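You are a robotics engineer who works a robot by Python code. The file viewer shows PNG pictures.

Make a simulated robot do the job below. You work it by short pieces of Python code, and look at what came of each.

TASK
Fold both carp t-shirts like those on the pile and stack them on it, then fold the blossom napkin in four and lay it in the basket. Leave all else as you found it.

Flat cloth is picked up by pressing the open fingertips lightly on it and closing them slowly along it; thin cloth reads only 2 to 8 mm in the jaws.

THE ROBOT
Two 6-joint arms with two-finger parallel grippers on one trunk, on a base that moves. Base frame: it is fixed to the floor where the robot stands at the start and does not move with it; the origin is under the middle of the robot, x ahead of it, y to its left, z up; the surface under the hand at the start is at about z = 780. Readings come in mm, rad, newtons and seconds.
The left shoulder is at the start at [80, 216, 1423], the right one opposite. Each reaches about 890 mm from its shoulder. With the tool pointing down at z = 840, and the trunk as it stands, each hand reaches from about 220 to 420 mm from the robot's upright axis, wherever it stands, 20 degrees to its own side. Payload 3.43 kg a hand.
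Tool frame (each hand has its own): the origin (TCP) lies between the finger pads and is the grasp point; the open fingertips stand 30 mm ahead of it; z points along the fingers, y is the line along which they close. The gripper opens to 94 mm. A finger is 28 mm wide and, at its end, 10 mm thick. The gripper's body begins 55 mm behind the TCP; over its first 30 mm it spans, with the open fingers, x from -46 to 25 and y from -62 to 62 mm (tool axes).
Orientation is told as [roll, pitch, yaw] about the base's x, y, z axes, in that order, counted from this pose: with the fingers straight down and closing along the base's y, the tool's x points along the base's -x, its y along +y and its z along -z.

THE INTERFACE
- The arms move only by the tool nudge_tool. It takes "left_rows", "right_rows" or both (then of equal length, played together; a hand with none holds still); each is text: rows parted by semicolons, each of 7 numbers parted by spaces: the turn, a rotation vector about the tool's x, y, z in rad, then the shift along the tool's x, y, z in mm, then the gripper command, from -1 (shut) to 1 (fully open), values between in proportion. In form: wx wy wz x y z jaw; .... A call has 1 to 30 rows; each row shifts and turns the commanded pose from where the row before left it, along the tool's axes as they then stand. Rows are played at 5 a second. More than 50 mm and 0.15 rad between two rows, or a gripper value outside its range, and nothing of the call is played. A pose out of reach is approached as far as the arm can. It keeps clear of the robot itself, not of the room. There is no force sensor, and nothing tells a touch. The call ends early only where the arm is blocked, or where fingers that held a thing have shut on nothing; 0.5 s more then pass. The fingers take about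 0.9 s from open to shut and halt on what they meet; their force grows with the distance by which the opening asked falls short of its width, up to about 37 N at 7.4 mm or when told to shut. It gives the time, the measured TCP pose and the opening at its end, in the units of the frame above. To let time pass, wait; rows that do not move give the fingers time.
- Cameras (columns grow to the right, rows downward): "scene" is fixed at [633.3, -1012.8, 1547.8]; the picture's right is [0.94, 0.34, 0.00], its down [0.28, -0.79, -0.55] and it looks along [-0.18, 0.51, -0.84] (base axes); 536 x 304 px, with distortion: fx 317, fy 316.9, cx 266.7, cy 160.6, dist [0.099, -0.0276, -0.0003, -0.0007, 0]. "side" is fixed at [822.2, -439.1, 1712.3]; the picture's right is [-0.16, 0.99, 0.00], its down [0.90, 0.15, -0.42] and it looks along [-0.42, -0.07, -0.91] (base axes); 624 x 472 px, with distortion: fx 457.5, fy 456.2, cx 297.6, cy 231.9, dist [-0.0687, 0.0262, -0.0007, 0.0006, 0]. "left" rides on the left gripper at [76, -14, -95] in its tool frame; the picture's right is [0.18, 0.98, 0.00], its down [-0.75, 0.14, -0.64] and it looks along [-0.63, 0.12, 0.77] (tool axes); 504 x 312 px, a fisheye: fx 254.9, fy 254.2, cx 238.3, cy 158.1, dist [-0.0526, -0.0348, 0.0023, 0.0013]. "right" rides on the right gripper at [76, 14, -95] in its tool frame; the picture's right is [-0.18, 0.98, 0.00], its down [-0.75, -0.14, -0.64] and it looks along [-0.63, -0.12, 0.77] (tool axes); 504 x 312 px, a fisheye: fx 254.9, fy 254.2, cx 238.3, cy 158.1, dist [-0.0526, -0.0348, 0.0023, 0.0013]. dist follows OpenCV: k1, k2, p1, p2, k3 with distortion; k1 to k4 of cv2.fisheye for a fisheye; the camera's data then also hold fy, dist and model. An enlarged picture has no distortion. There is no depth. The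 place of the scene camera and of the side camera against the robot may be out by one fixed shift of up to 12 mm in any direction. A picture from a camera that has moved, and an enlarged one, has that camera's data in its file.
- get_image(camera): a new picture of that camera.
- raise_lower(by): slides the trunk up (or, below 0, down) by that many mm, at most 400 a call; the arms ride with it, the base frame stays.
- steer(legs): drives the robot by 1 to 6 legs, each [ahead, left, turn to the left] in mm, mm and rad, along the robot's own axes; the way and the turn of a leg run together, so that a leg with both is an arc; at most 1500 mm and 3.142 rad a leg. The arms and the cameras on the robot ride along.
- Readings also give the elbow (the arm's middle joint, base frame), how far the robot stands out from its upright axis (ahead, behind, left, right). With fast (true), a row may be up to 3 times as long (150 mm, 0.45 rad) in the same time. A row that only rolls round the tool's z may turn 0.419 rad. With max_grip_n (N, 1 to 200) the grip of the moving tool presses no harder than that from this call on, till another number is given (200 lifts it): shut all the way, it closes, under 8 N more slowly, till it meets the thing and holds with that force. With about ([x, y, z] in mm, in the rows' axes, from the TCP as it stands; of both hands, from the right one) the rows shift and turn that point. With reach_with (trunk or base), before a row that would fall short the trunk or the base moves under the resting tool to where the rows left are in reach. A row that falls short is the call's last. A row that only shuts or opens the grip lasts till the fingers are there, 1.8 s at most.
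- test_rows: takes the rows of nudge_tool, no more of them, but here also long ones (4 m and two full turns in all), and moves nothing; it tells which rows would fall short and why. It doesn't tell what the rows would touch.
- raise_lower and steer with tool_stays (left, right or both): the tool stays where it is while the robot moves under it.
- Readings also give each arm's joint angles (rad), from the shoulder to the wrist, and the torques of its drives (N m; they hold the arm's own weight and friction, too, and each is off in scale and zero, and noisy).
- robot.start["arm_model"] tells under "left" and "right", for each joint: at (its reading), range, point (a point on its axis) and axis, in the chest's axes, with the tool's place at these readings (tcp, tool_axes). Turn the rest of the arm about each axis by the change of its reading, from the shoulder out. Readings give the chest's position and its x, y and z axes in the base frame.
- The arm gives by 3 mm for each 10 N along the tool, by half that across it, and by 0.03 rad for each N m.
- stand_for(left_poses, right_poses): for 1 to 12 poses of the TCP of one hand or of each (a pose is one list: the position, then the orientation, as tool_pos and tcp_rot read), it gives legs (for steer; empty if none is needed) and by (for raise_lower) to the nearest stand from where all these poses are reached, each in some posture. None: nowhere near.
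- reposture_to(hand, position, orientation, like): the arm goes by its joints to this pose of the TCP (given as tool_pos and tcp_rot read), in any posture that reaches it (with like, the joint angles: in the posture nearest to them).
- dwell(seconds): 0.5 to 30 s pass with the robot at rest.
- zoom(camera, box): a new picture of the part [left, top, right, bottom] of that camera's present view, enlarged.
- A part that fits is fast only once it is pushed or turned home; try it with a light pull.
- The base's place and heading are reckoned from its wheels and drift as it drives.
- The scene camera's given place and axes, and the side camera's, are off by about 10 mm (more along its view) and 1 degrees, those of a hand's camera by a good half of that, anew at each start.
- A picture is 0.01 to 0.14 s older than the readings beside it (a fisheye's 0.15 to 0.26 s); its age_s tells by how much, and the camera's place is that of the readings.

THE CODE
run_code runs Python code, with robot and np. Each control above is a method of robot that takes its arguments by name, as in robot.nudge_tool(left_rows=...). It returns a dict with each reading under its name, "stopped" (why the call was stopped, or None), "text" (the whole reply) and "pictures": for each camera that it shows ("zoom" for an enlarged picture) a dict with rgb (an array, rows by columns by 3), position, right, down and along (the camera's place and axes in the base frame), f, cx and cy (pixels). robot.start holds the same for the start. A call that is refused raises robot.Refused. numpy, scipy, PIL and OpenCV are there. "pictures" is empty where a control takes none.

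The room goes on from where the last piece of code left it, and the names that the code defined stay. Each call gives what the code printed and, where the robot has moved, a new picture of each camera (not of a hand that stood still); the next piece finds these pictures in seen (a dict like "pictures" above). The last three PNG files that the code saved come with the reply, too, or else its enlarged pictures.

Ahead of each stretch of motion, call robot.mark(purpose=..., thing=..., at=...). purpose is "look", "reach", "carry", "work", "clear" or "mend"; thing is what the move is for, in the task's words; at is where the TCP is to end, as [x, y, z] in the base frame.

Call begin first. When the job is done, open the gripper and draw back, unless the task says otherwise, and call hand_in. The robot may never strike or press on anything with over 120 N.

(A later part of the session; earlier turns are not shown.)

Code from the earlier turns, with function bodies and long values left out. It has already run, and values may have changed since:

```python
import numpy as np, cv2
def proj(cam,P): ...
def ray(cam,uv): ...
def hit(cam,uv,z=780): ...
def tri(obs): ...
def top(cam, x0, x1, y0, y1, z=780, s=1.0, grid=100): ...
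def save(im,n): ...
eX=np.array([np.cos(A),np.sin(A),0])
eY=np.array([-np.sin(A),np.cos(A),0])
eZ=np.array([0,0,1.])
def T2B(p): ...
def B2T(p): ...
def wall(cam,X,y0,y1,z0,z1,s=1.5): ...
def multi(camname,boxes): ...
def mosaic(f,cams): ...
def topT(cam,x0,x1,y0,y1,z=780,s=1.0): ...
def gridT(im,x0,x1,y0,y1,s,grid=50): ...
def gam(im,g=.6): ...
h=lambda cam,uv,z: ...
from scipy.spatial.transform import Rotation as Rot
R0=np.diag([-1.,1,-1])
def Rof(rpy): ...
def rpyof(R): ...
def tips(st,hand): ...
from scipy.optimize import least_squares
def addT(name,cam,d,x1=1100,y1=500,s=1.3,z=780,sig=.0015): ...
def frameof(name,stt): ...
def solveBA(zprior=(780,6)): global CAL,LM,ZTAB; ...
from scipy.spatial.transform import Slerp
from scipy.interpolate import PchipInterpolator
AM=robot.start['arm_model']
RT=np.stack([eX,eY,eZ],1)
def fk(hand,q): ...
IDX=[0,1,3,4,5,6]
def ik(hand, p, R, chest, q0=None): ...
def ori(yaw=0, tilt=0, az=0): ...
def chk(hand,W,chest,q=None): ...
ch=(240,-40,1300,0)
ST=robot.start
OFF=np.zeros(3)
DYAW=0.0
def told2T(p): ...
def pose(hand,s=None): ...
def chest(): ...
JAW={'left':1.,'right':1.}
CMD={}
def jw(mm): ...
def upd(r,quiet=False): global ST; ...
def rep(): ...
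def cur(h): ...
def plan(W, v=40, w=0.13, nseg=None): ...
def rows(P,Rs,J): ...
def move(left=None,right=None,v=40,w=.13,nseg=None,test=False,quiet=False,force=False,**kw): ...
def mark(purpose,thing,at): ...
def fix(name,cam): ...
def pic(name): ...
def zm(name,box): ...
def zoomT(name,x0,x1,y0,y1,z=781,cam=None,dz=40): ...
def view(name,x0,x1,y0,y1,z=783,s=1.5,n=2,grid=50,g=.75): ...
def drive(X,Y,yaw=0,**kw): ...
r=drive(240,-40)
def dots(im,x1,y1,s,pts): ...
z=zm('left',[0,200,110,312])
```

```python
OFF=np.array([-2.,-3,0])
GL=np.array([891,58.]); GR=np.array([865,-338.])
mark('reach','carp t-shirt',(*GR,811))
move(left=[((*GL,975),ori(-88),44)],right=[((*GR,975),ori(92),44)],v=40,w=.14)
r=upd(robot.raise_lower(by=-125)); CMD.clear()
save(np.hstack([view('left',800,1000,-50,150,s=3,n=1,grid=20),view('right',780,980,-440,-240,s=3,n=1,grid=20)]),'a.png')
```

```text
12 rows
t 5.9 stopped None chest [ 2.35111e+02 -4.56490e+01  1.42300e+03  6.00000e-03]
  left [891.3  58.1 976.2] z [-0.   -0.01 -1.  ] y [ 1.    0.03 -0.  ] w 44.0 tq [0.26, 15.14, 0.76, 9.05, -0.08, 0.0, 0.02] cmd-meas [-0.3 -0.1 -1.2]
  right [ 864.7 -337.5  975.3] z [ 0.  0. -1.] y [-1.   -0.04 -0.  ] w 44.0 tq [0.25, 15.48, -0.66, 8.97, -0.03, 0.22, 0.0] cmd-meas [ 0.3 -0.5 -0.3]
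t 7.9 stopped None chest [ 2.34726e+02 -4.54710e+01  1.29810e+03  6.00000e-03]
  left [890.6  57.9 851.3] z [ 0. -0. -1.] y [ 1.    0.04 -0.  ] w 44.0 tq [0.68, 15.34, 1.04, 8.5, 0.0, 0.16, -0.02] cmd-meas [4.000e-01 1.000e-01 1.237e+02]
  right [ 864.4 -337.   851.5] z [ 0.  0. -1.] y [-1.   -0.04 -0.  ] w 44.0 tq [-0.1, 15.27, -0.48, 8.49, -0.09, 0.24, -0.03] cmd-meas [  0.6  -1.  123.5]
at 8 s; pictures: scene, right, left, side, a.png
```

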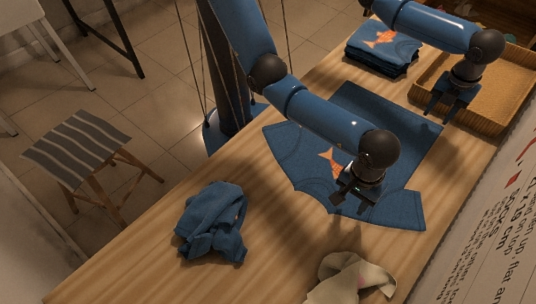

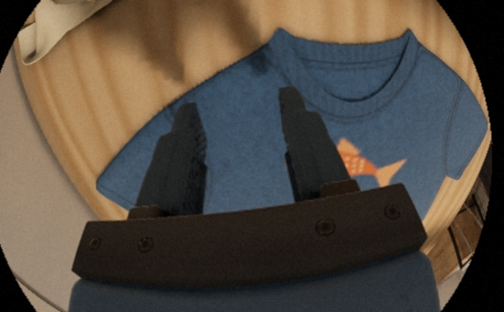

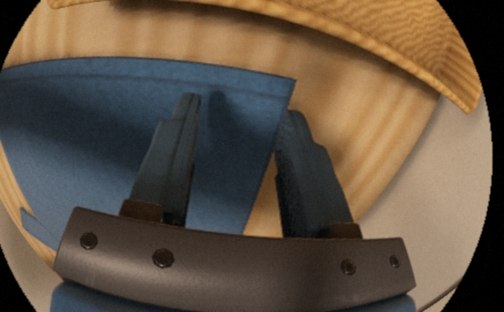

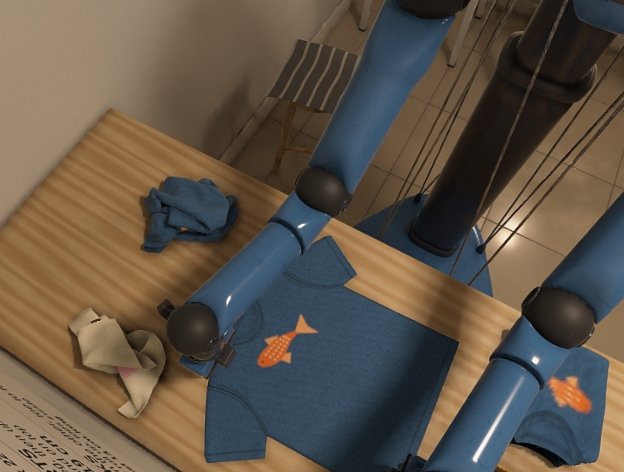

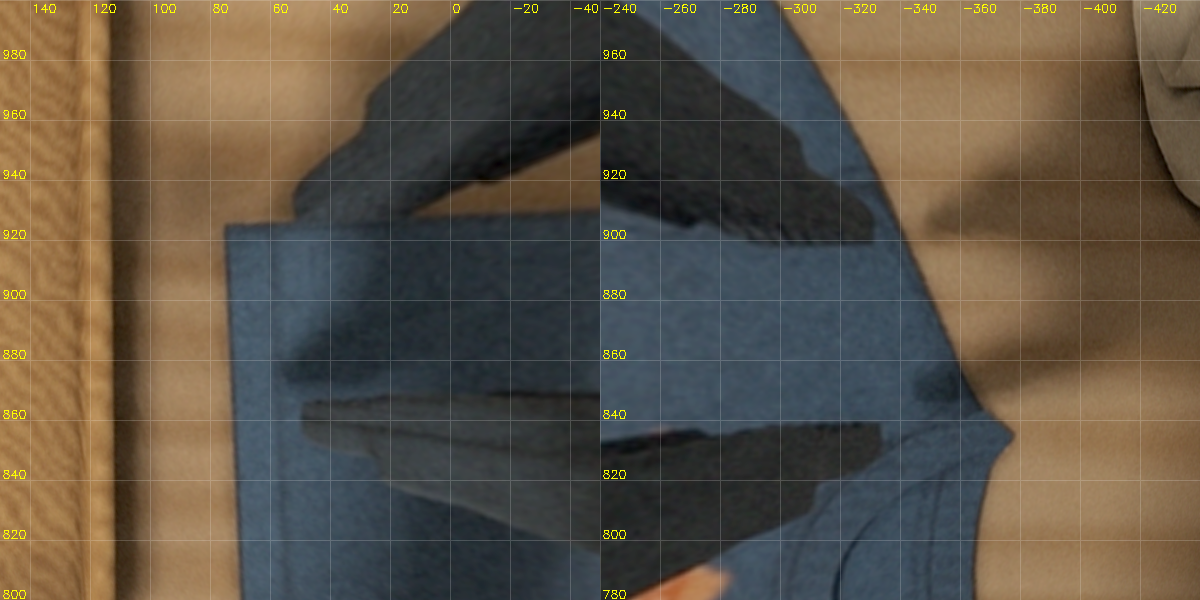

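```python
np.set_printoptions(suppress=True,precision=3)
GR=np.array([865,-341.])
move(left=[((*GL,817),ori(-88))],right=[((*GR,817),ori(92))],v=18)
move(left=[((*GL,811),ori(-88))],right=[((*GR,811),ori(92))],v=4)
```

```text
2 rows
t 8.8 stopped None chest [ 235.205  -45.615 1298.       0.006]
  left [891.1  57.9 816.5] z [ 0.  0. -1.] y [1.   0.04 0.  ] w 44.0 tq [0.45, 15.27, 0.81, 9.23, -0.03, 0.04, 0.04] cmd-meas [-0.1  0.1  0.5]
  right [ 864.5 -341.4  815.9] z [ 0.  0. -1.] y [-1.   -0.04 -0.  ] w 44.0 tq [-0.47, 15.1, -0.62, 9.31, -0.14, 0.01, -0.05] cmd-meas [0.5 0.4 1.1]
2 rows
t 9.3 stopped None chest [ 233.743  -45.407 1298.2      0.006]
  left [890.7  58.3 813.5] z [ 0.  0. -1.] y [1.   0.04 0.  ] w 44.0 tq [0.82, 13.9, 1.13, 7.12, -0.05, 0.13, -0.01] cmd-meas [ 0.3 -0.3 -2.5]
  right [ 864.3 -341.4  812.6] z [ 0.  0. -1.] y [-1.   -0.04 -0.  ] w 44.0 tq [-0.29, 13.78, -0.57, 7.35, -0.14, 0.35, -0.02] cmd-meas [ 0.7  0.4 -1.6]
at 9 s; pictures: scene, right, left, side
```

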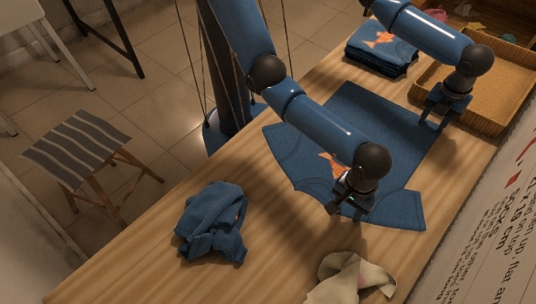

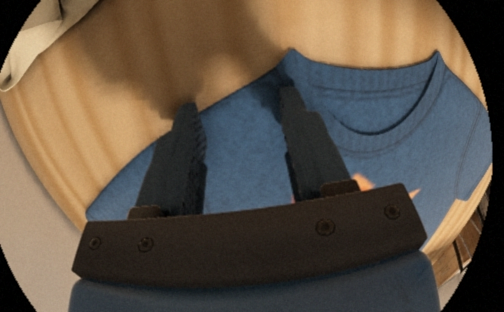

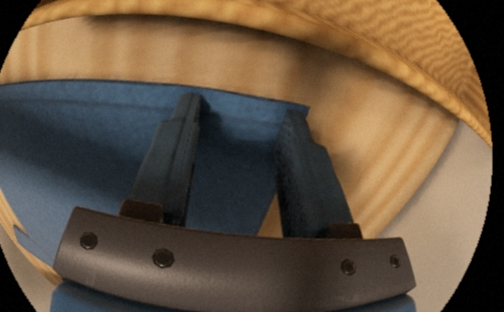

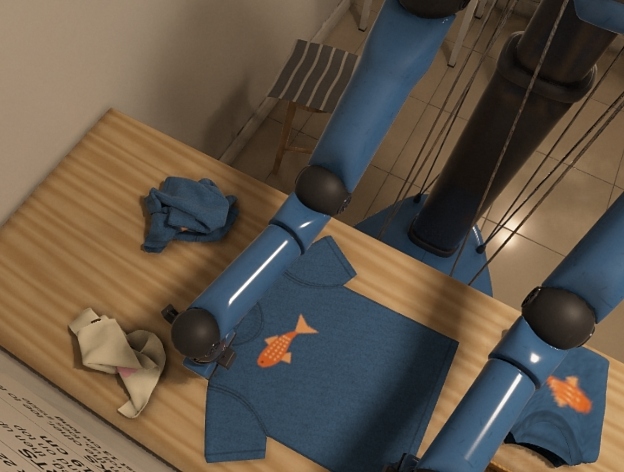

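```python
move(left=[(None,None,0),(None,None,0)],right=[(None,None,0),(None,None,0)],nseg=[8,2])
def hz(hand,box=(130,30,370,215)): return gam(zm(hand,box)['rgb'],.7)
save(np.hstack([hz('left'),hz('right')]),'a.png')
```

```text
10 rows
t 17.6 stopped None chest [ 233.649  -45.441 1298.       0.006]
  left [890.9  57.8 813.5] z [ 0.    0.01 -1.  ] y [1.   0.03 0.  ] w 5.3 tq [0.9, 13.24, 0.92, 6.77, -0.03, 0.19, -0.02] cmd-meas [ 0.1  0.2 -2.5]
  right [ 864.  -341.2  812.8] z [ 0.  0. -1.] y [-1.   -0.04 -0.  ] w 3.7 tq [-0.11, 13.9, -0.46, 7.66, -0.17, 0.18, -0.06] cmd-meas [ 1.   0.2 -1.8]
at 18 s; pictures: scene, right, left, side, a.png
```

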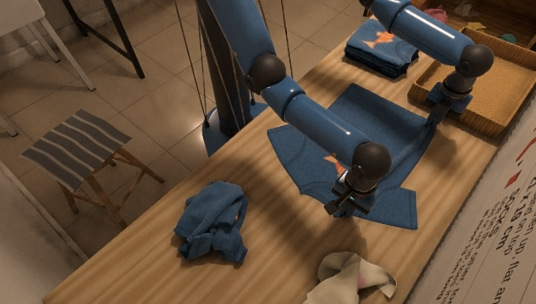

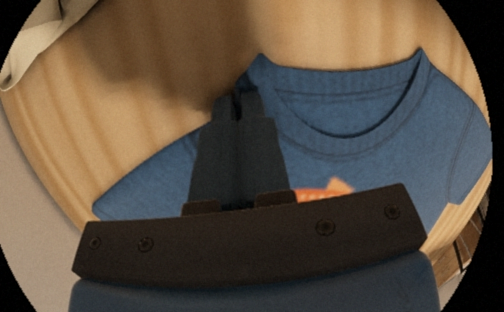

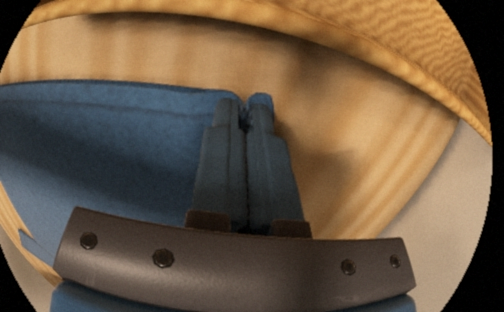

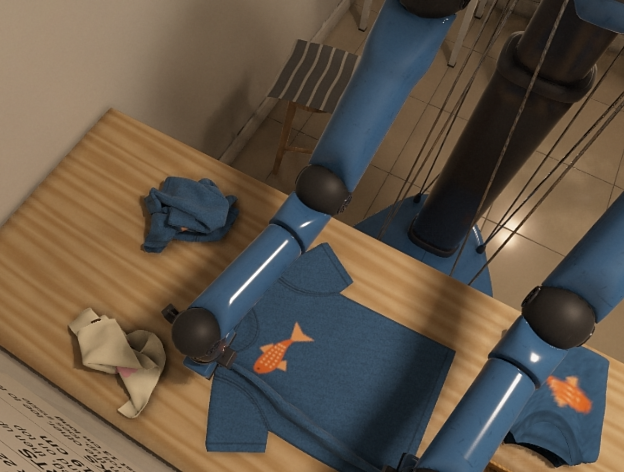

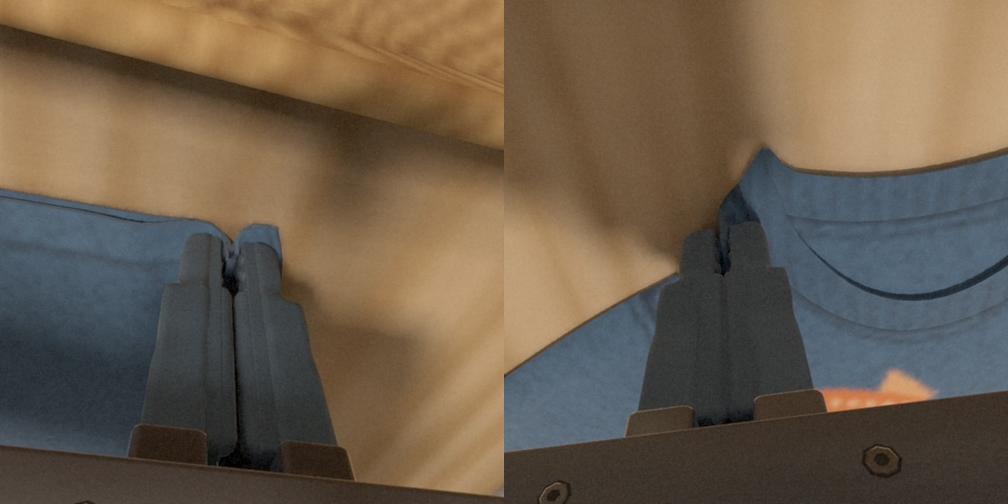

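```python
mark('work','carp t-shirt',(990,-341,1150))
move(left=[((900,57,880),ori(-88,5)),((950,56,1050),ori(-90,25)),((990,55,1194),ori(-90,38))],
     right=[((880,-341,870),ori(92,5)),((945,-341,1020),ori(90,25)),((990,-341,1150),ori(90,38))],v=[20,32,30])
z=zm('scene',[250,0,536,260]); save(cv2.resize(gam(z['rgb'],.7),None,fx=2,fy=2),'a.png')
```

```text
15 rows
t 21.1 stopped None chest [ 235.007  -45.368 1298.       0.006]
  left [ 989.4   54.  1193.4] z [ 0.61  0.   -0.79] y [ 0.79 -0.    0.61] w 5.0 tq [0.56, 16.99, 1.11, 8.37, -0.19, 0.85, 0.0] cmd-meas [0.6 1.  0.6]
  right [ 989.9 -340.7 1149.2] z [ 0.61 -0.   -0.79] y [-0.79 -0.   -0.61] w 3.4 tq [0.22, 18.34, -0.48, 8.49, 0.0, 1.42, -0.07] cmd-meas [ 0.1 -0.3  0.8]
at 22 s; pictures: scene, right, left, side, a.png
```

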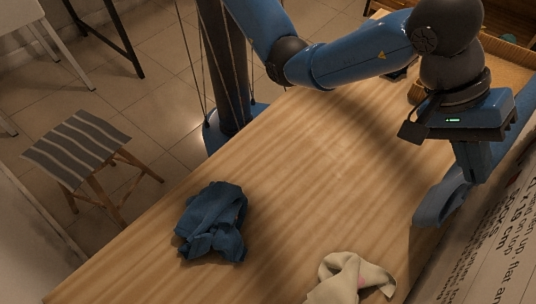

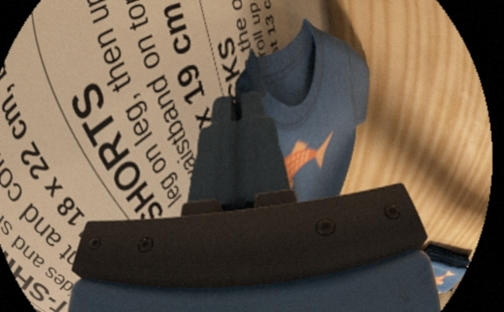

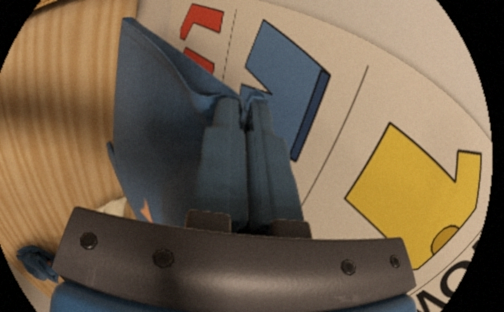

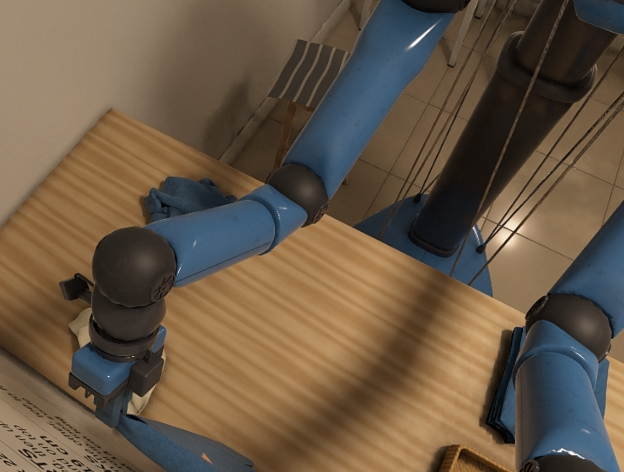

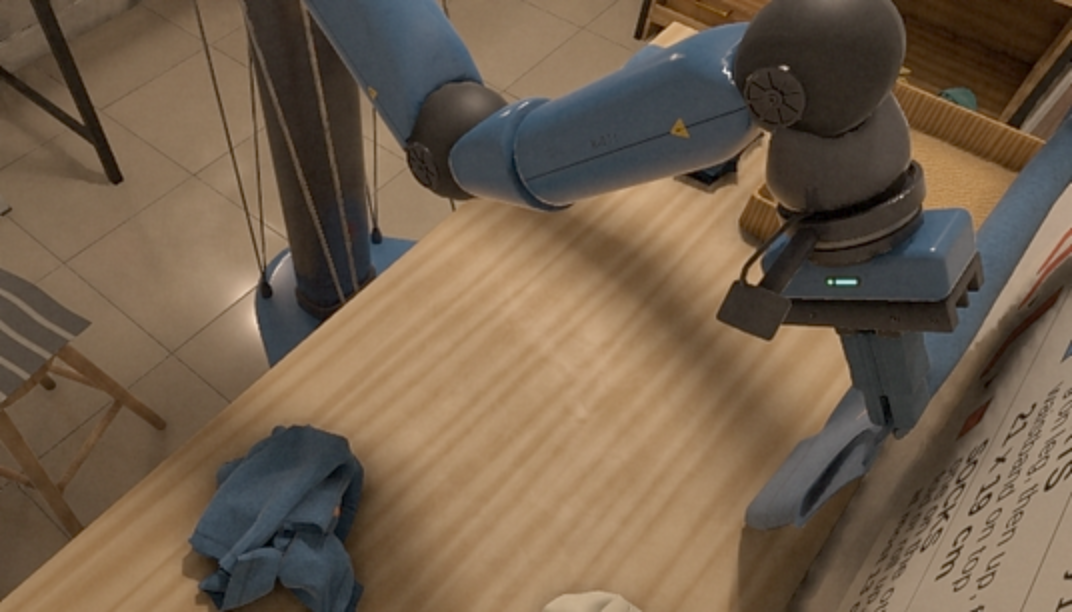

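```python
cs=[pic('right'),pic('left')]+[zm('right',b) for b in ([0,100,130,312],[0,0,180,160],[60,60,250,230])]
def wallfill(c): return wall(c,1082,-700,400,950,1650,1.0)
save(np.hstack([wallfill(cs[1])[:,:550],mosaic(wallfill,[cs[0]]+cs[2:])[:,550:]]),'a.png')
za=zm('right',[230,0,410,200]); zb=zm('left',[80,0,260,220]); zc=zm('scene',[390,150,500,260])
save(np.hstack([gam(za['rgb']),gam(zb['rgb'])]),'b.png'); save(gam(zc['rgb']),'c.png')
```

```text
at 22 s; pictures: a.png, b.png, c.png
```

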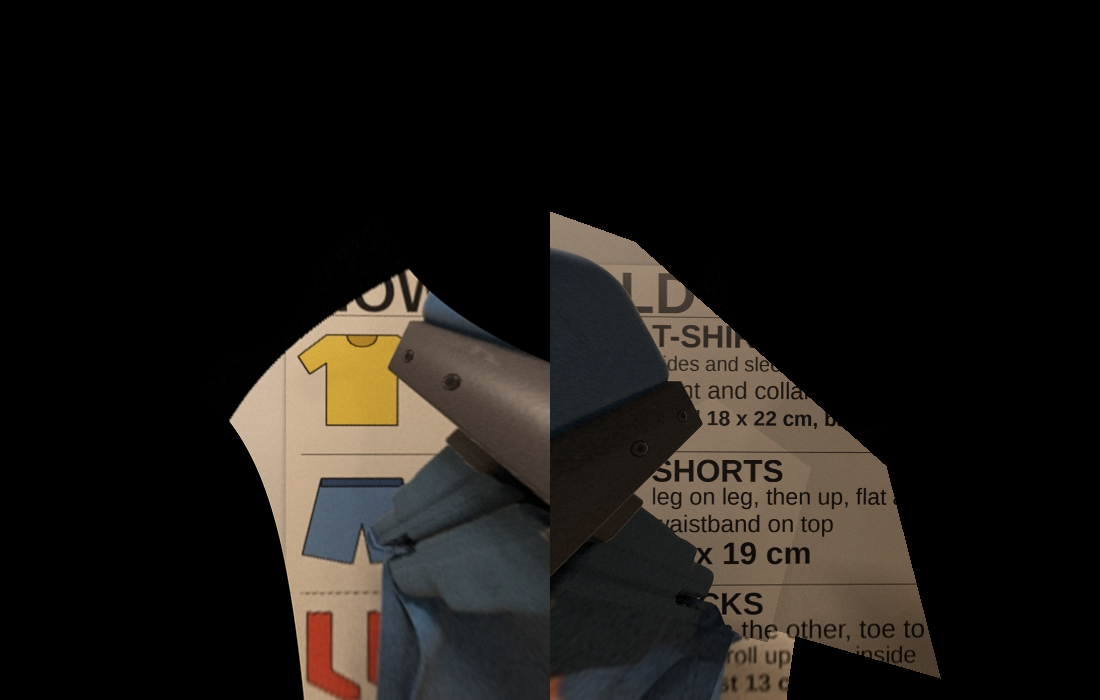

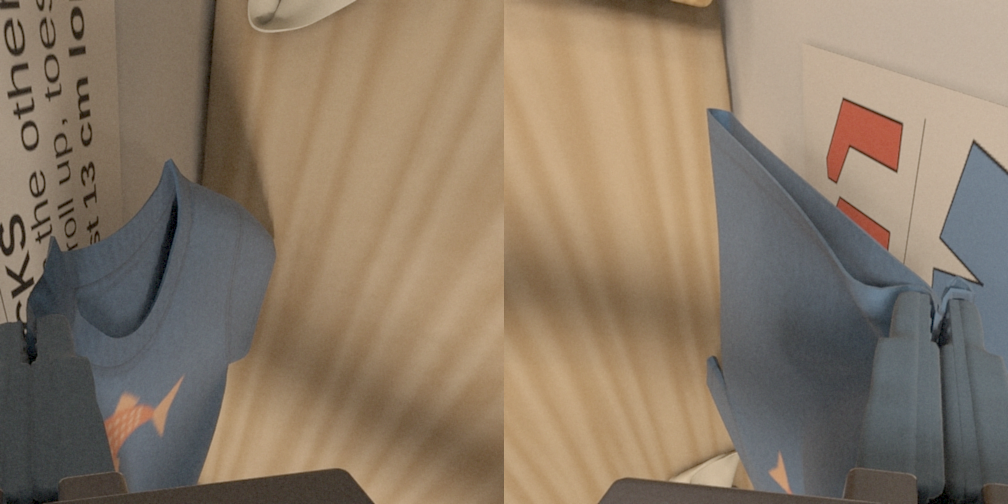

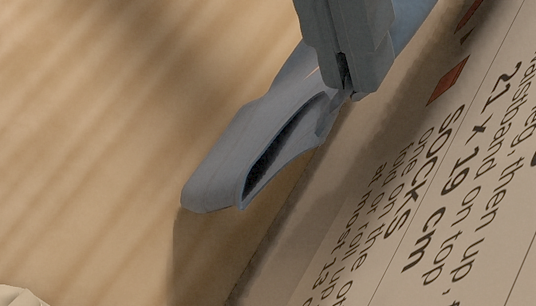

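```python
def triT(*obs):
    P,e=tri(obs); return B2T(P),e
print(triT((za,(276,245)),(zc,(182,207))))
print(triT((za,(169,158)),(zc,(243,211))))
print(triT((za,(229,365)),(zb,(708-504,358))), triT((zc,(243,108)),(za,(229,365))))
```

```text
(array([1005.9, -245.9,  749.1]), [0.1, 0.1])
(array([1015.3, -374.4, 1000.1]), [0.4, 0.4])
(array([ 998.9, -172. ,  860.1]), [6.9, 6.9]) (array([ 998.4, -187.5,  864.6]), [11.9, 11.9])
at 22 s; pictures: none, as the robot has not moved
```

```python
def tip(p,R): return (np.array(p,float)-30*R[:,2],R)
XR=600
Rw=[tip((920,-341,1085),ori(90,38)),tip((770,-341,950),ori(90,38)),tip((660,-341,840),ori(90,36)),tip((XR,-341,800),ori(90,35))]
Lw=[tip((915,55,1128),ori(-90,38)),tip((755,55,985),ori(-90,36)),tip((630,55,860),ori(-90,28)),tip((XR-44,55,806),ori(-90,20))]
chk('right',Rw,chest(),ST['right_joint angles']); chk('left',Lw,chest(),ST['left_joint angles'])
mark('work','carp t-shirt',Rw[-1][0])
move(left=Lw,right=Rw,v=[34,36,30,20])
save(view('side',460,1090,-450,150,s=1.6),'a.png'); save(view('scene',460,1090,-450,150,s=1.6),'b.png')
```

```text
right [ 902. -341. 1109.] err 0.0 [ 0.18  0.66  1.86  0.11 -1.86 -1.68] elbow [ 563. -304. 1034.]
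right [ 752. -341.  974.] err 0.0 [ 0.26  0.08  2.26  0.16 -1.69 -1.75] elbow [ 380. -277.  940.]
right [ 642. -341.  864.] err 0.0 [ 0.38 -0.34  2.3   0.22 -1.37 -1.92] elbow [ 235. -229.  944.]
right [ 583. -341.  825.] err 0.0 [ 0.5  -0.52  2.29  0.29 -1.23 -2.09] elbow [ 185. -190.  966.]
left [ 897.   55. 1152.] err 0.0 [-0.25  0.76  1.84 -0.16 -1.95 -1.43] elbow [ 581.  103. 1060.]
left [ 737.   55. 1009.] err 0.0 [-0.37  0.18  2.3  -0.22 -1.87 -1.34] elbow [407. 135. 948.]
left [616.  55. 886.] err 0.0 [-0.52 -0.26  2.36 -0.23 -1.67 -1.13] elbow [265. 198. 938.]
left [546.  55. 834.] err 0.0 [-0.63 -0.41  2.34 -0.2  -1.64 -0.99] elbow [223. 236. 951.]
TEST 21 rows: right hand would fall short: row 18, 19, 20, 21 (row 18: the arm would meet the robot's body; short by 14.0 mm and 0.0 rad; no clear posture reaches the last pose from here; it does with the base -71.0 mm ahead and 71.0 to the left; it does with the tool turned by [-0.209, 0.07, -0.157] rad about the base axes; with reach_with the robot looks for a place from which the rows are in reach)
Traceback (most recent call last):
  File "code18", line 8, in <module>
    move(left=Lw,right=Rw,v=[34,36,30,20])
    ~~~~^^^^^^^^^^^^^^^^^^^^^^^^^^^^^^^^^^
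  File "code10", line 59, in move
    raise RuntimeError('not in reach')
RuntimeError: not in reach
at 22 s; pictures: scene, side
```

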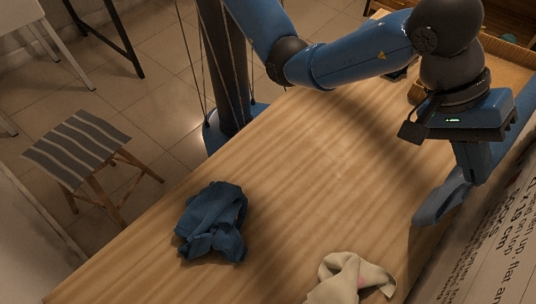

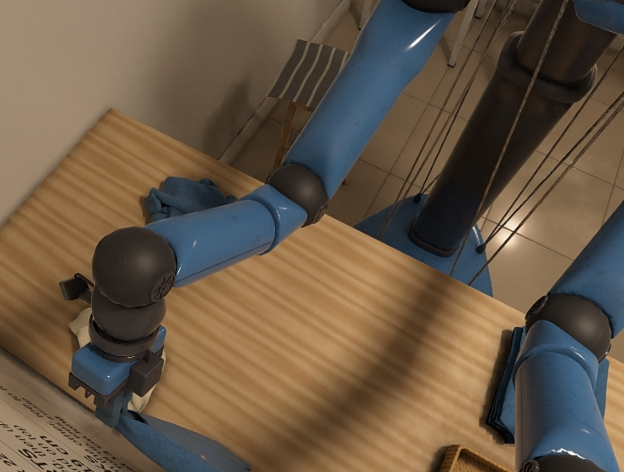

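```python
XR=605
Rw=[tip((920,-341,1085),ori(90,38)),tip((770,-341,950),ori(90,34,-8)),tip((665,-341,842),ori(90,31,-20)),tip((XR,-341,800),ori(90,30,-25))]
Lw=[tip((915,55,1128),ori(-90,38)),tip((755,55,985),ori(-90,33)),tip((635,55,862),ori(-90,20)),tip((XR-44,55,806),ori(-90,10))]
chk('right',Rw,chest(),ST['right_joint angles'])
mark('work','carp t-shirt',Rw[-1][0])
move(left=Lw,right=Rw,v=[34,36,30,20])
save(view('side',460,1090,-450,150,s=1.6),'a.png'); save(view('scene',460,1090,-450,150,s=1.6),'b.png')
```

```text
right [ 902. -341. 1109.] err 0.0 [ 0.18  0.66  1.86  0.11 -1.86 -1.68] elbow [ 563. -304. 1034.]
right [ 753. -339.  975.] err 0.0 [ 0.2   0.12  2.24  0.03 -1.78 -1.75] elbow [ 396. -276.  943.]
right [ 650. -336.  868.] err 0.0 [ 0.17 -0.28  2.3  -0.09 -1.48 -1.75] elbow [ 253. -250.  940.]
right [ 591. -335.  826.] err 0.0 [ 0.17 -0.47  2.3  -0.14 -1.32 -1.74] elbow [ 186. -239.  958.]
21 rows
t 27.1 stopped None chest [ 234.34   -45.293 1298.       0.006]
  left [554.8  55.6 835.4] z [ 0.17 -0.   -0.99] y [ 0.99 -0.    0.17] w 4.7 tq [0.55, 2.72, 0.93, 8.53, -0.17, 0.16, -0.04] cmd-meas [ 1.  -0.6  0.1]
  right [ 590.6 -334.2  825.4] z [ 0.45 -0.21 -0.87] y [-0.89 -0.05 -0.45] w 3.4 tq [-0.23, 0.67, -0.7, 9.31, -0.3, 0.81, -0.07] cmd-meas [ 0.8 -0.4  0.6]
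at 27 s; pictures: scene, right, left, side, a.png, b.png
```

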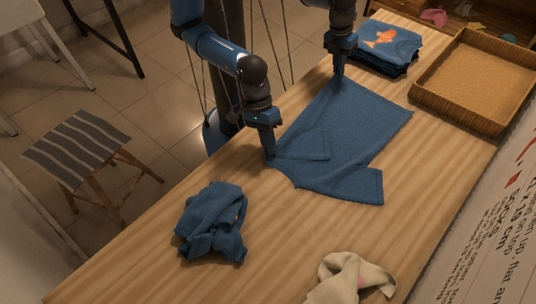

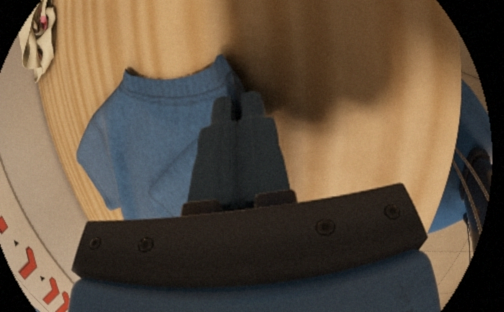

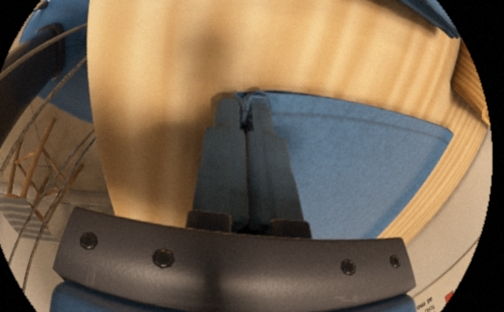

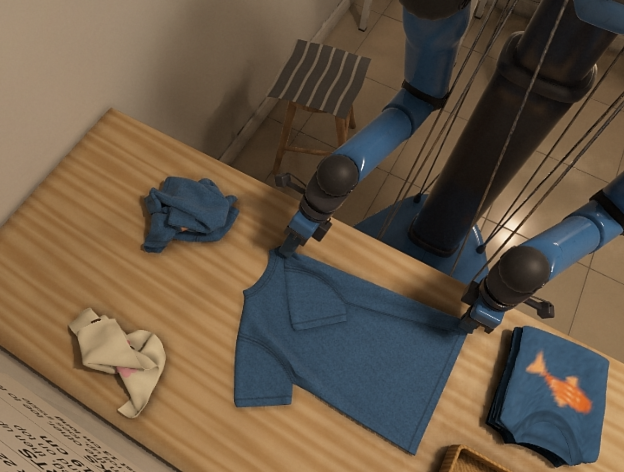

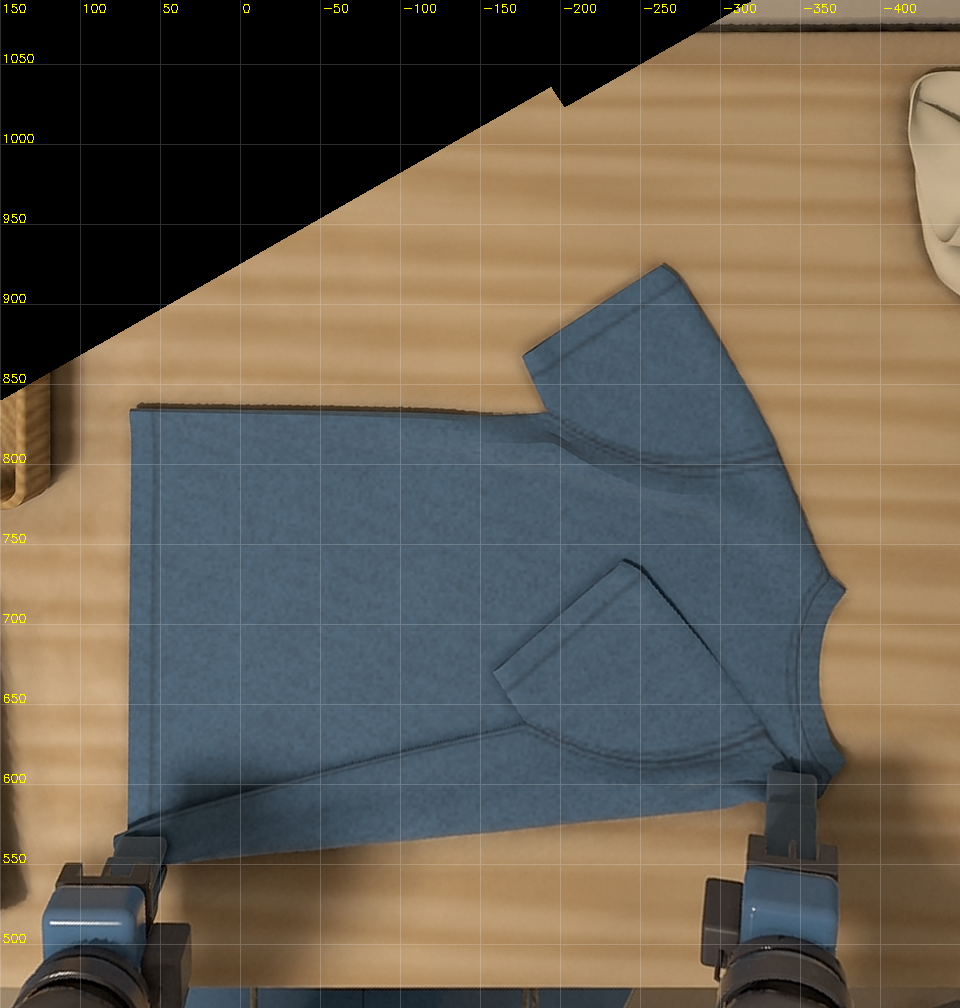

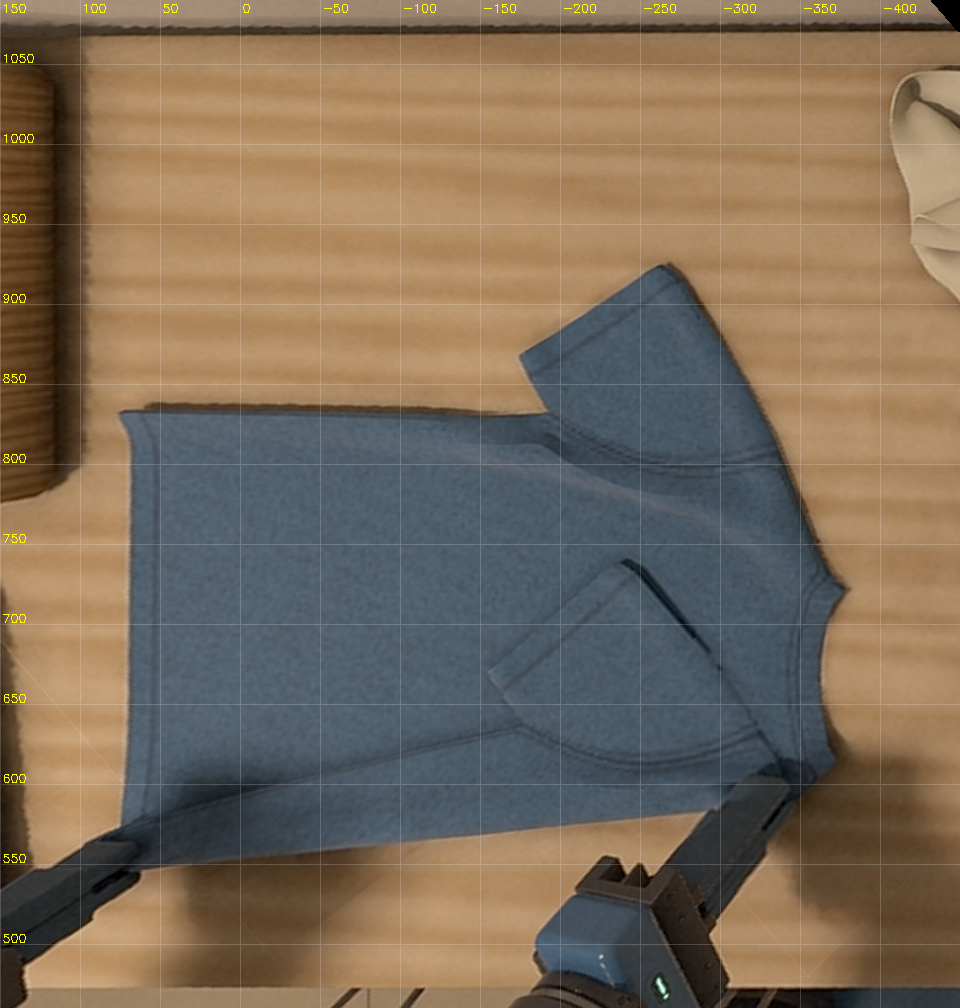

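```python
mark('work','carp t-shirt',(626,55,818))
move(left=[tip((590,55,818),ori(-90,3)),tip((620,55,803),ori(-90,0)),tip((626,55,788),ori(-90,0))],
     right=[tip((603,-341,799),ori(90,30,-25)),tip((601,-341,797),ori(90,30,-25)),tip((600,-341,795),ori(90,30,-25))],v=16)
mark('clear','carp t-shirt',(640,55,900))
move(left=[(None,None,44)],right=[(None,None,24)],nseg=[2])
move(left=[((626,55,850),None),((700,55,920),ori(-90,0))],right=[((572,-330,850),ori(90,28,-25),30),((620,-320,920),ori(80,15,-10),44)],v=[20,35])
save(view('side',500,1000,-450,150,s=1.8),'a.png'); save(view('scene',500,1000,-450,150,s=1.8),'b.png')
```

```text
8 rows
t 29.4 stopped None chest [ 234.034  -45.619 1298.1      0.006]
  left [625.5  54.7 819.1] z [ 0.01  0.   -1.  ] y [ 1.   -0.01  0.  ] w 5.0 tq [1.17, 5.57, 1.11, 7.64, -0.15, 0.27, -0.01] cmd-meas [ 0.5  0.3 -1.1]
  right [ 585.5 -334.7  820.1] z [ 0.45 -0.21 -0.87] y [-0.89 -0.05 -0.45] w 3.7 tq [0.29, 0.11, -0.5, 9.21, -0.23, 0.85, -0.1] cmd-meas [ 1.  -0.   0.9]
2 rows
t 30.7 stopped None chest [ 234.76   -45.565 1298.       0.006]
  left [625.7  55.3 817.4] z [ 0.  0. -1.] y [ 1.   -0.01  0.  ] w 43.7 tq [0.26, 5.55, 0.89, 8.29, -0.01, 0.06, -0.03] cmd-meas [ 0.3 -0.3  0.6]
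  right [ 585.9 -334.7  820.3] z [ 0.45 -0.21 -0.87] y [-0.89 -0.05 -0.45] w 23.6 tq [-0.16, 0.24, -0.54, 9.36, -0.19, 0.96, -0.06] cmd-meas [0.5 0.  0.7]
TEST 5 rows: left hand would fall short: row 2, 3, 4, 5 (row 2: joint 5 at its end (1 is at the shoulder); short by 17.0 mm and 0.0 rad; the last pose is in reach with the trunk moved by 100.0 mm; with reach_with the robot looks for a place from which the rows are in reach)
right hand would fall short: row 5 (row 5: joint 5 at its end (1 is at the shoulder); short by 4.0 mm and 0.017 rad; the last pose is in reach with the trunk moved by 50.0 mm; with reach_with the robot looks for a place from which the rows are in reach)
Traceback (most recent call last):
  File "code20", line 7, in <module>
    move(left=[((626,55,850),None),((700,55,920),ori(-90,0))],right=[((572,-330,850),ori(90,28,-25),30),((620,-320,920),ori(80,15,-10),44)],v=[20,35])
    ~~~~^^^^^^^^^^^^^^^^^^^^^^^^^^^^^^^^^^^^^^^^^^^^^^^^^^^^^^^^^^^^^^^^^^^^^^^^^^^^^^^^^^^^^^^^^^^^^^^^^^^^^^^^^^^^^^^^^^^^^^^^^^^^^^^^^^^^^^^^^^^^^^
  File "code10", line 59, in move
    raise RuntimeError('not in reach')
RuntimeError: not in reach
at 31 s; pictures: scene, right, left, side
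```

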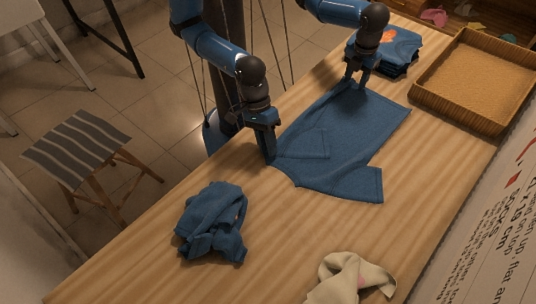

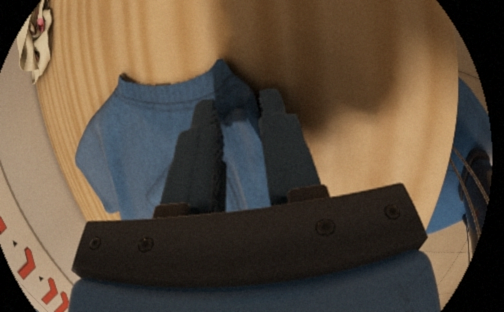

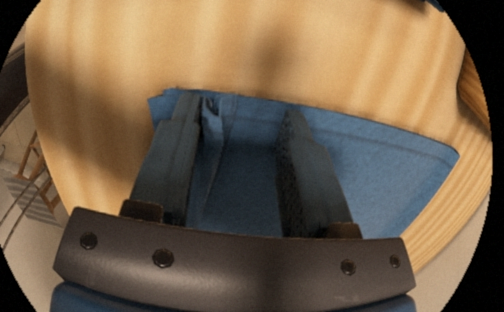

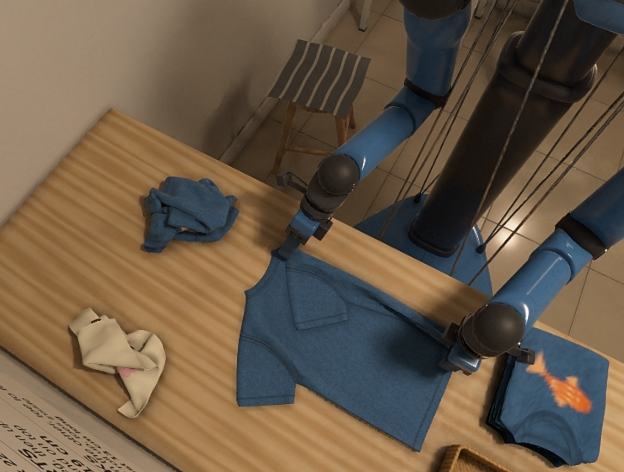

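```python
save(np.hstack([hz('left',(130,60,330,215)),hz('right',(150,40,330,215))]),'a.png')
save(np.hstack([view('side',520,760,-100,140,s=3,n=1,grid=20,z=787),view('scene',520,760,-100,140,s=3,n=1,grid=20,z=787)]),'b.png')
```

```text
at 31 s; pictures: a.png, b.png
```

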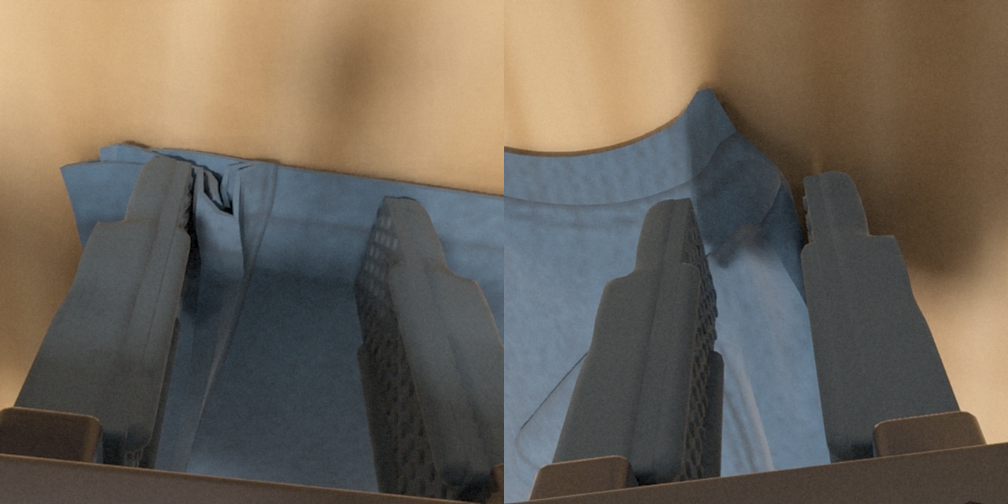

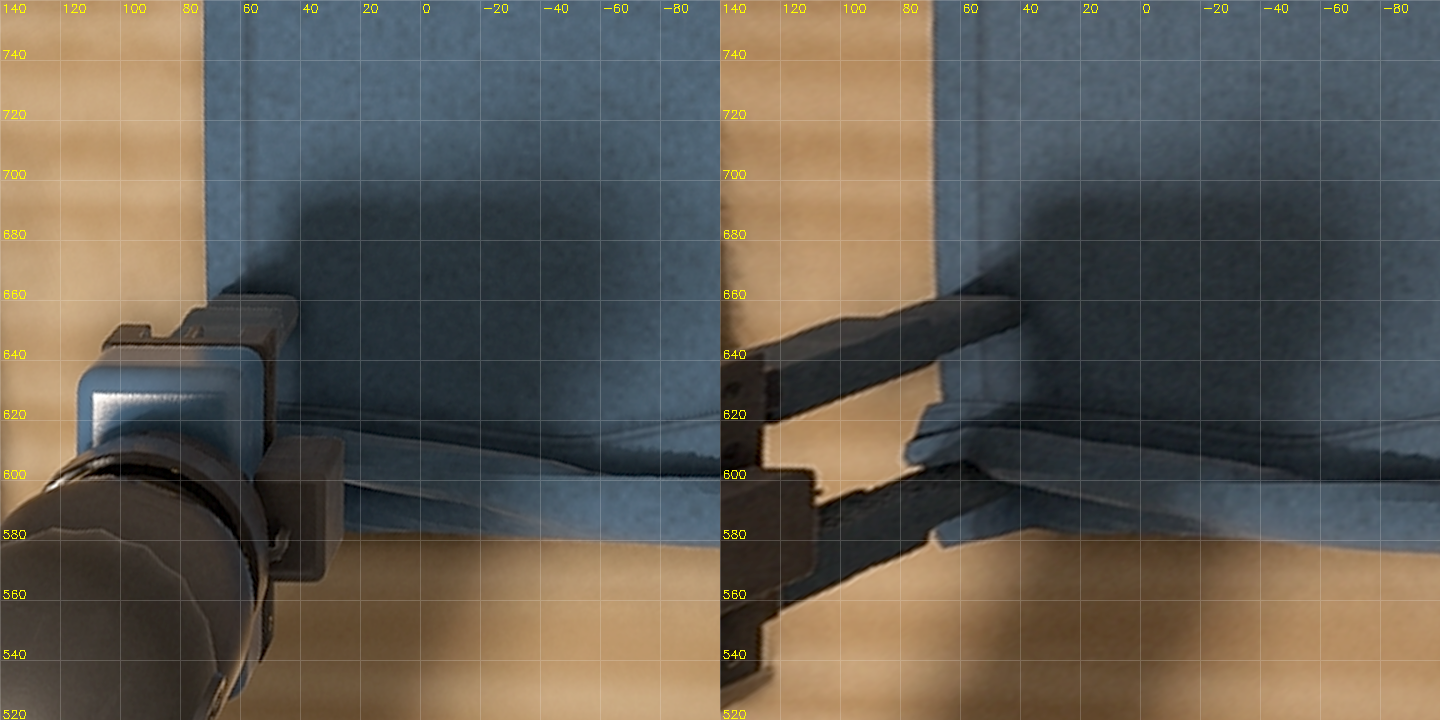

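```python
mark('reach','carp t-shirt',(898,-265,812))
move(left=[((624,55,848),ori(-90,8)),((720,54,875),ori(-90,12),36),((813,52,842),ori(-90,0),30)],
     right=[((578,-332,850),ori(90,28,-25)),((740,-295,885),ori(105,18,-10),30),((898,-265,842),ori(121,0),30)],v=[16,38,38])
save(np.hstack([view('left',760,900,-10,130,s=4,n=1,grid=20),view('right',830,970,-340,-200,s=4,n=1,grid=20)]),'a.png')
save(view('scene',500,1000,-450,150,s=1.8),'b.png')
```

```text
12 rows
t 34.2 stopped None chest [ 235.545  -45.383 1298.       0.006]
  left [813.6  52.  840.5] z [ 0. -0. -1.] y [ 1. -0.  0.] w 29.8 tq [0.8, 13.06, 0.97, 8.71, 0.01, 0.13, -0.02] cmd-meas [-0.6  0.   1.5]
  right [ 898.3 -265.2  840.6] z [-0.  0. -1.] y [-0.86 -0.52  0.  ] w 28.5 tq [-0.21, 16.44, -0.51, 9.2, -0.09, 0.1, -0.01] cmd-meas [-0.3  0.2  1.4]
at 34 s; pictures: scene, right, left, side, a.png, b.png
```

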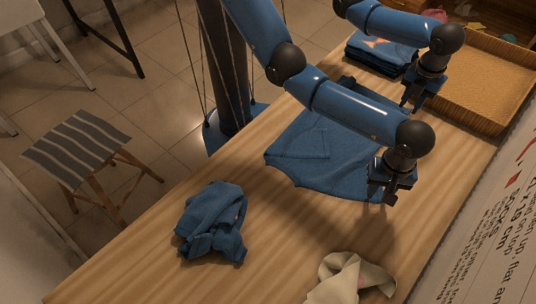

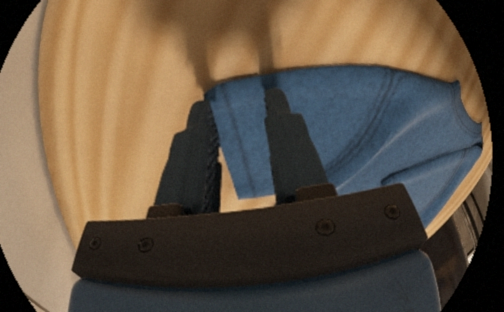

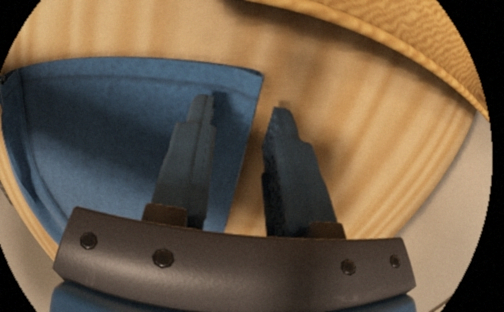

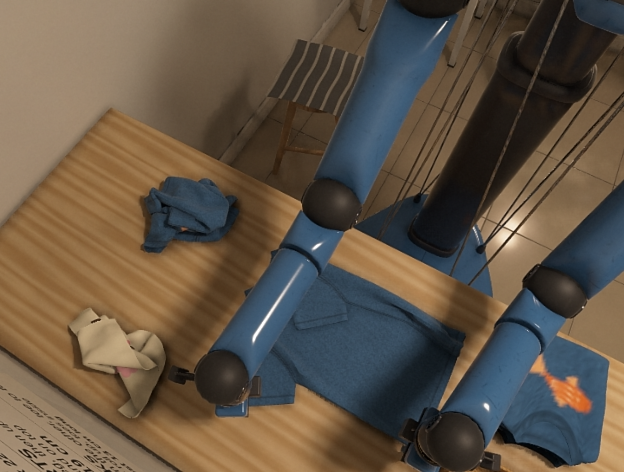

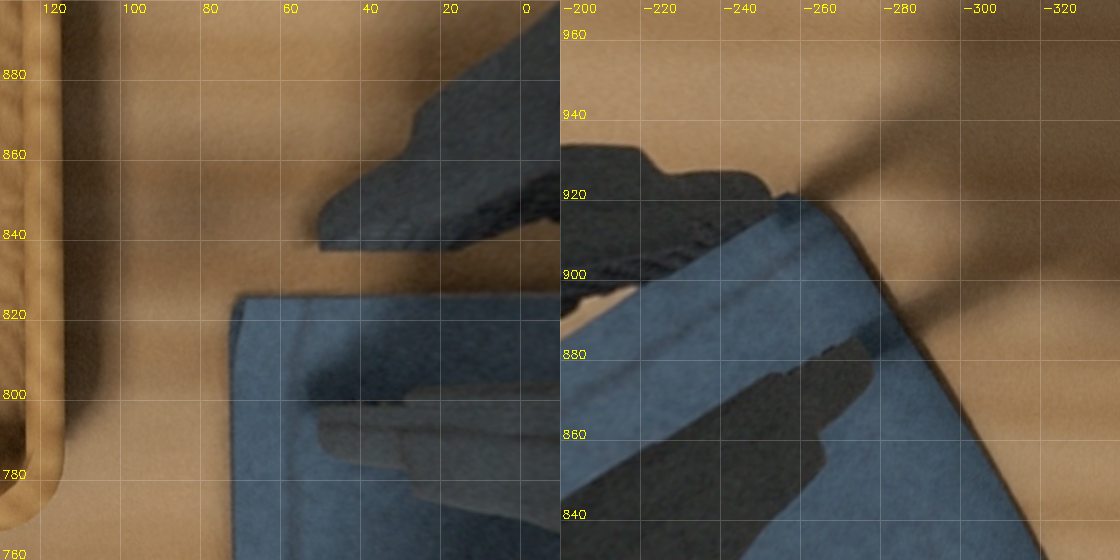

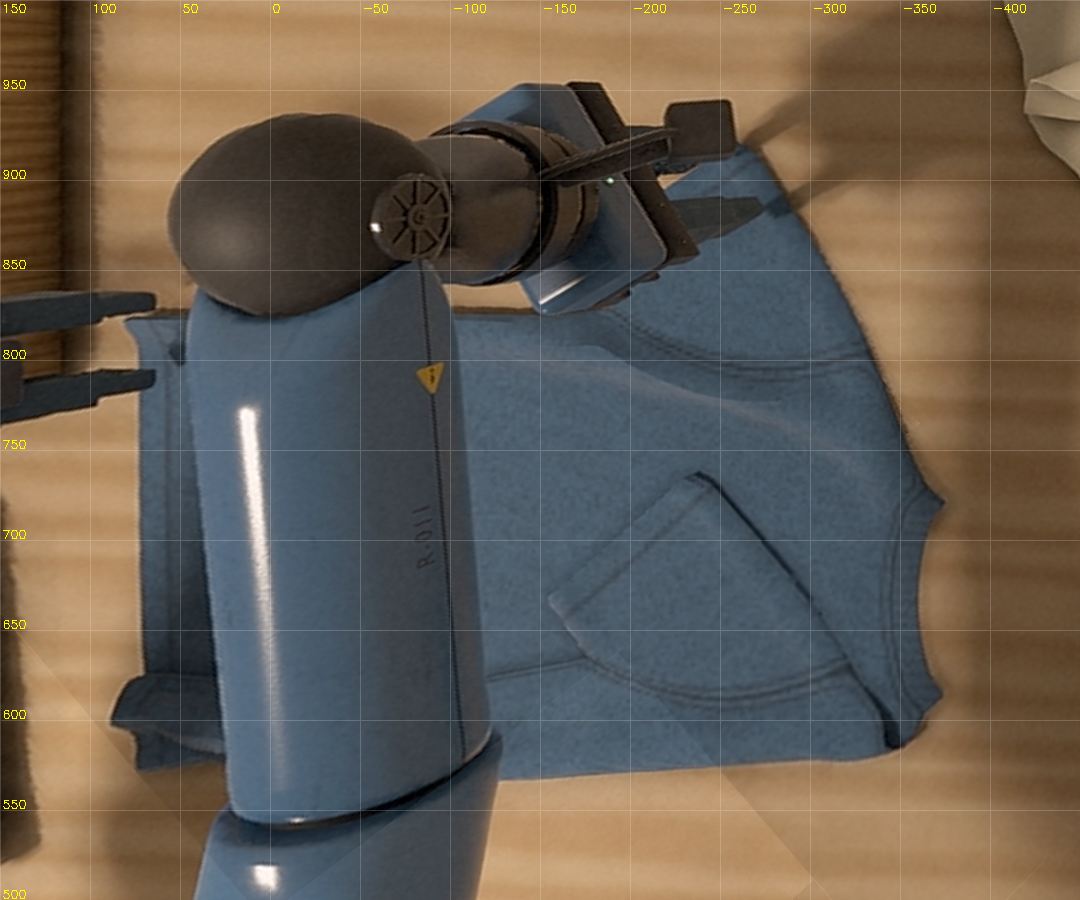

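```python
d=np.array([.857,.514,0])
pL=np.array([813,55,811.]); pR=np.array([897.8,-261,811.])
move(left=[(pL+[0,0,7],None),(pL,None)],right=[(pR+[0,0,7],None),(pR,None)],v=[14,4],quiet=True)
move(left=[(pL+[-12,0,0],None,4),(None,None,0)],right=[(pR-12*d,None,4),(None,None,0)],nseg=[5,1])
save(np.hstack([hz('left',(170,50,330,170)),hz('right',(160,50,320,170))]),'a.png')
```

```text
6 rows
t 37.1 stopped None chest [ 233.614  -45.347 1298.1      0.006]
  left [801.9  54.8 813.3] z [ 0. -0. -1.] y [ 1. -0.  0.] w 2.5 tq [0.15, 9.6, 1.02, 6.46, 0.25, -0.02, -0.01] cmd-meas [-0.9  0.2 -2.3]
  right [ 888.3 -266.6  812.7] z [ 0. -0. -1.] y [-0.86 -0.52 -0.  ] w 4.0 tq [0.63, 13.93, -0.52, 6.4, -0.18, 0.24, -0.07] cmd-meas [-0.8 -0.6 -1.7]
at 37 s; pictures: scene, right, left, side, a.png
```

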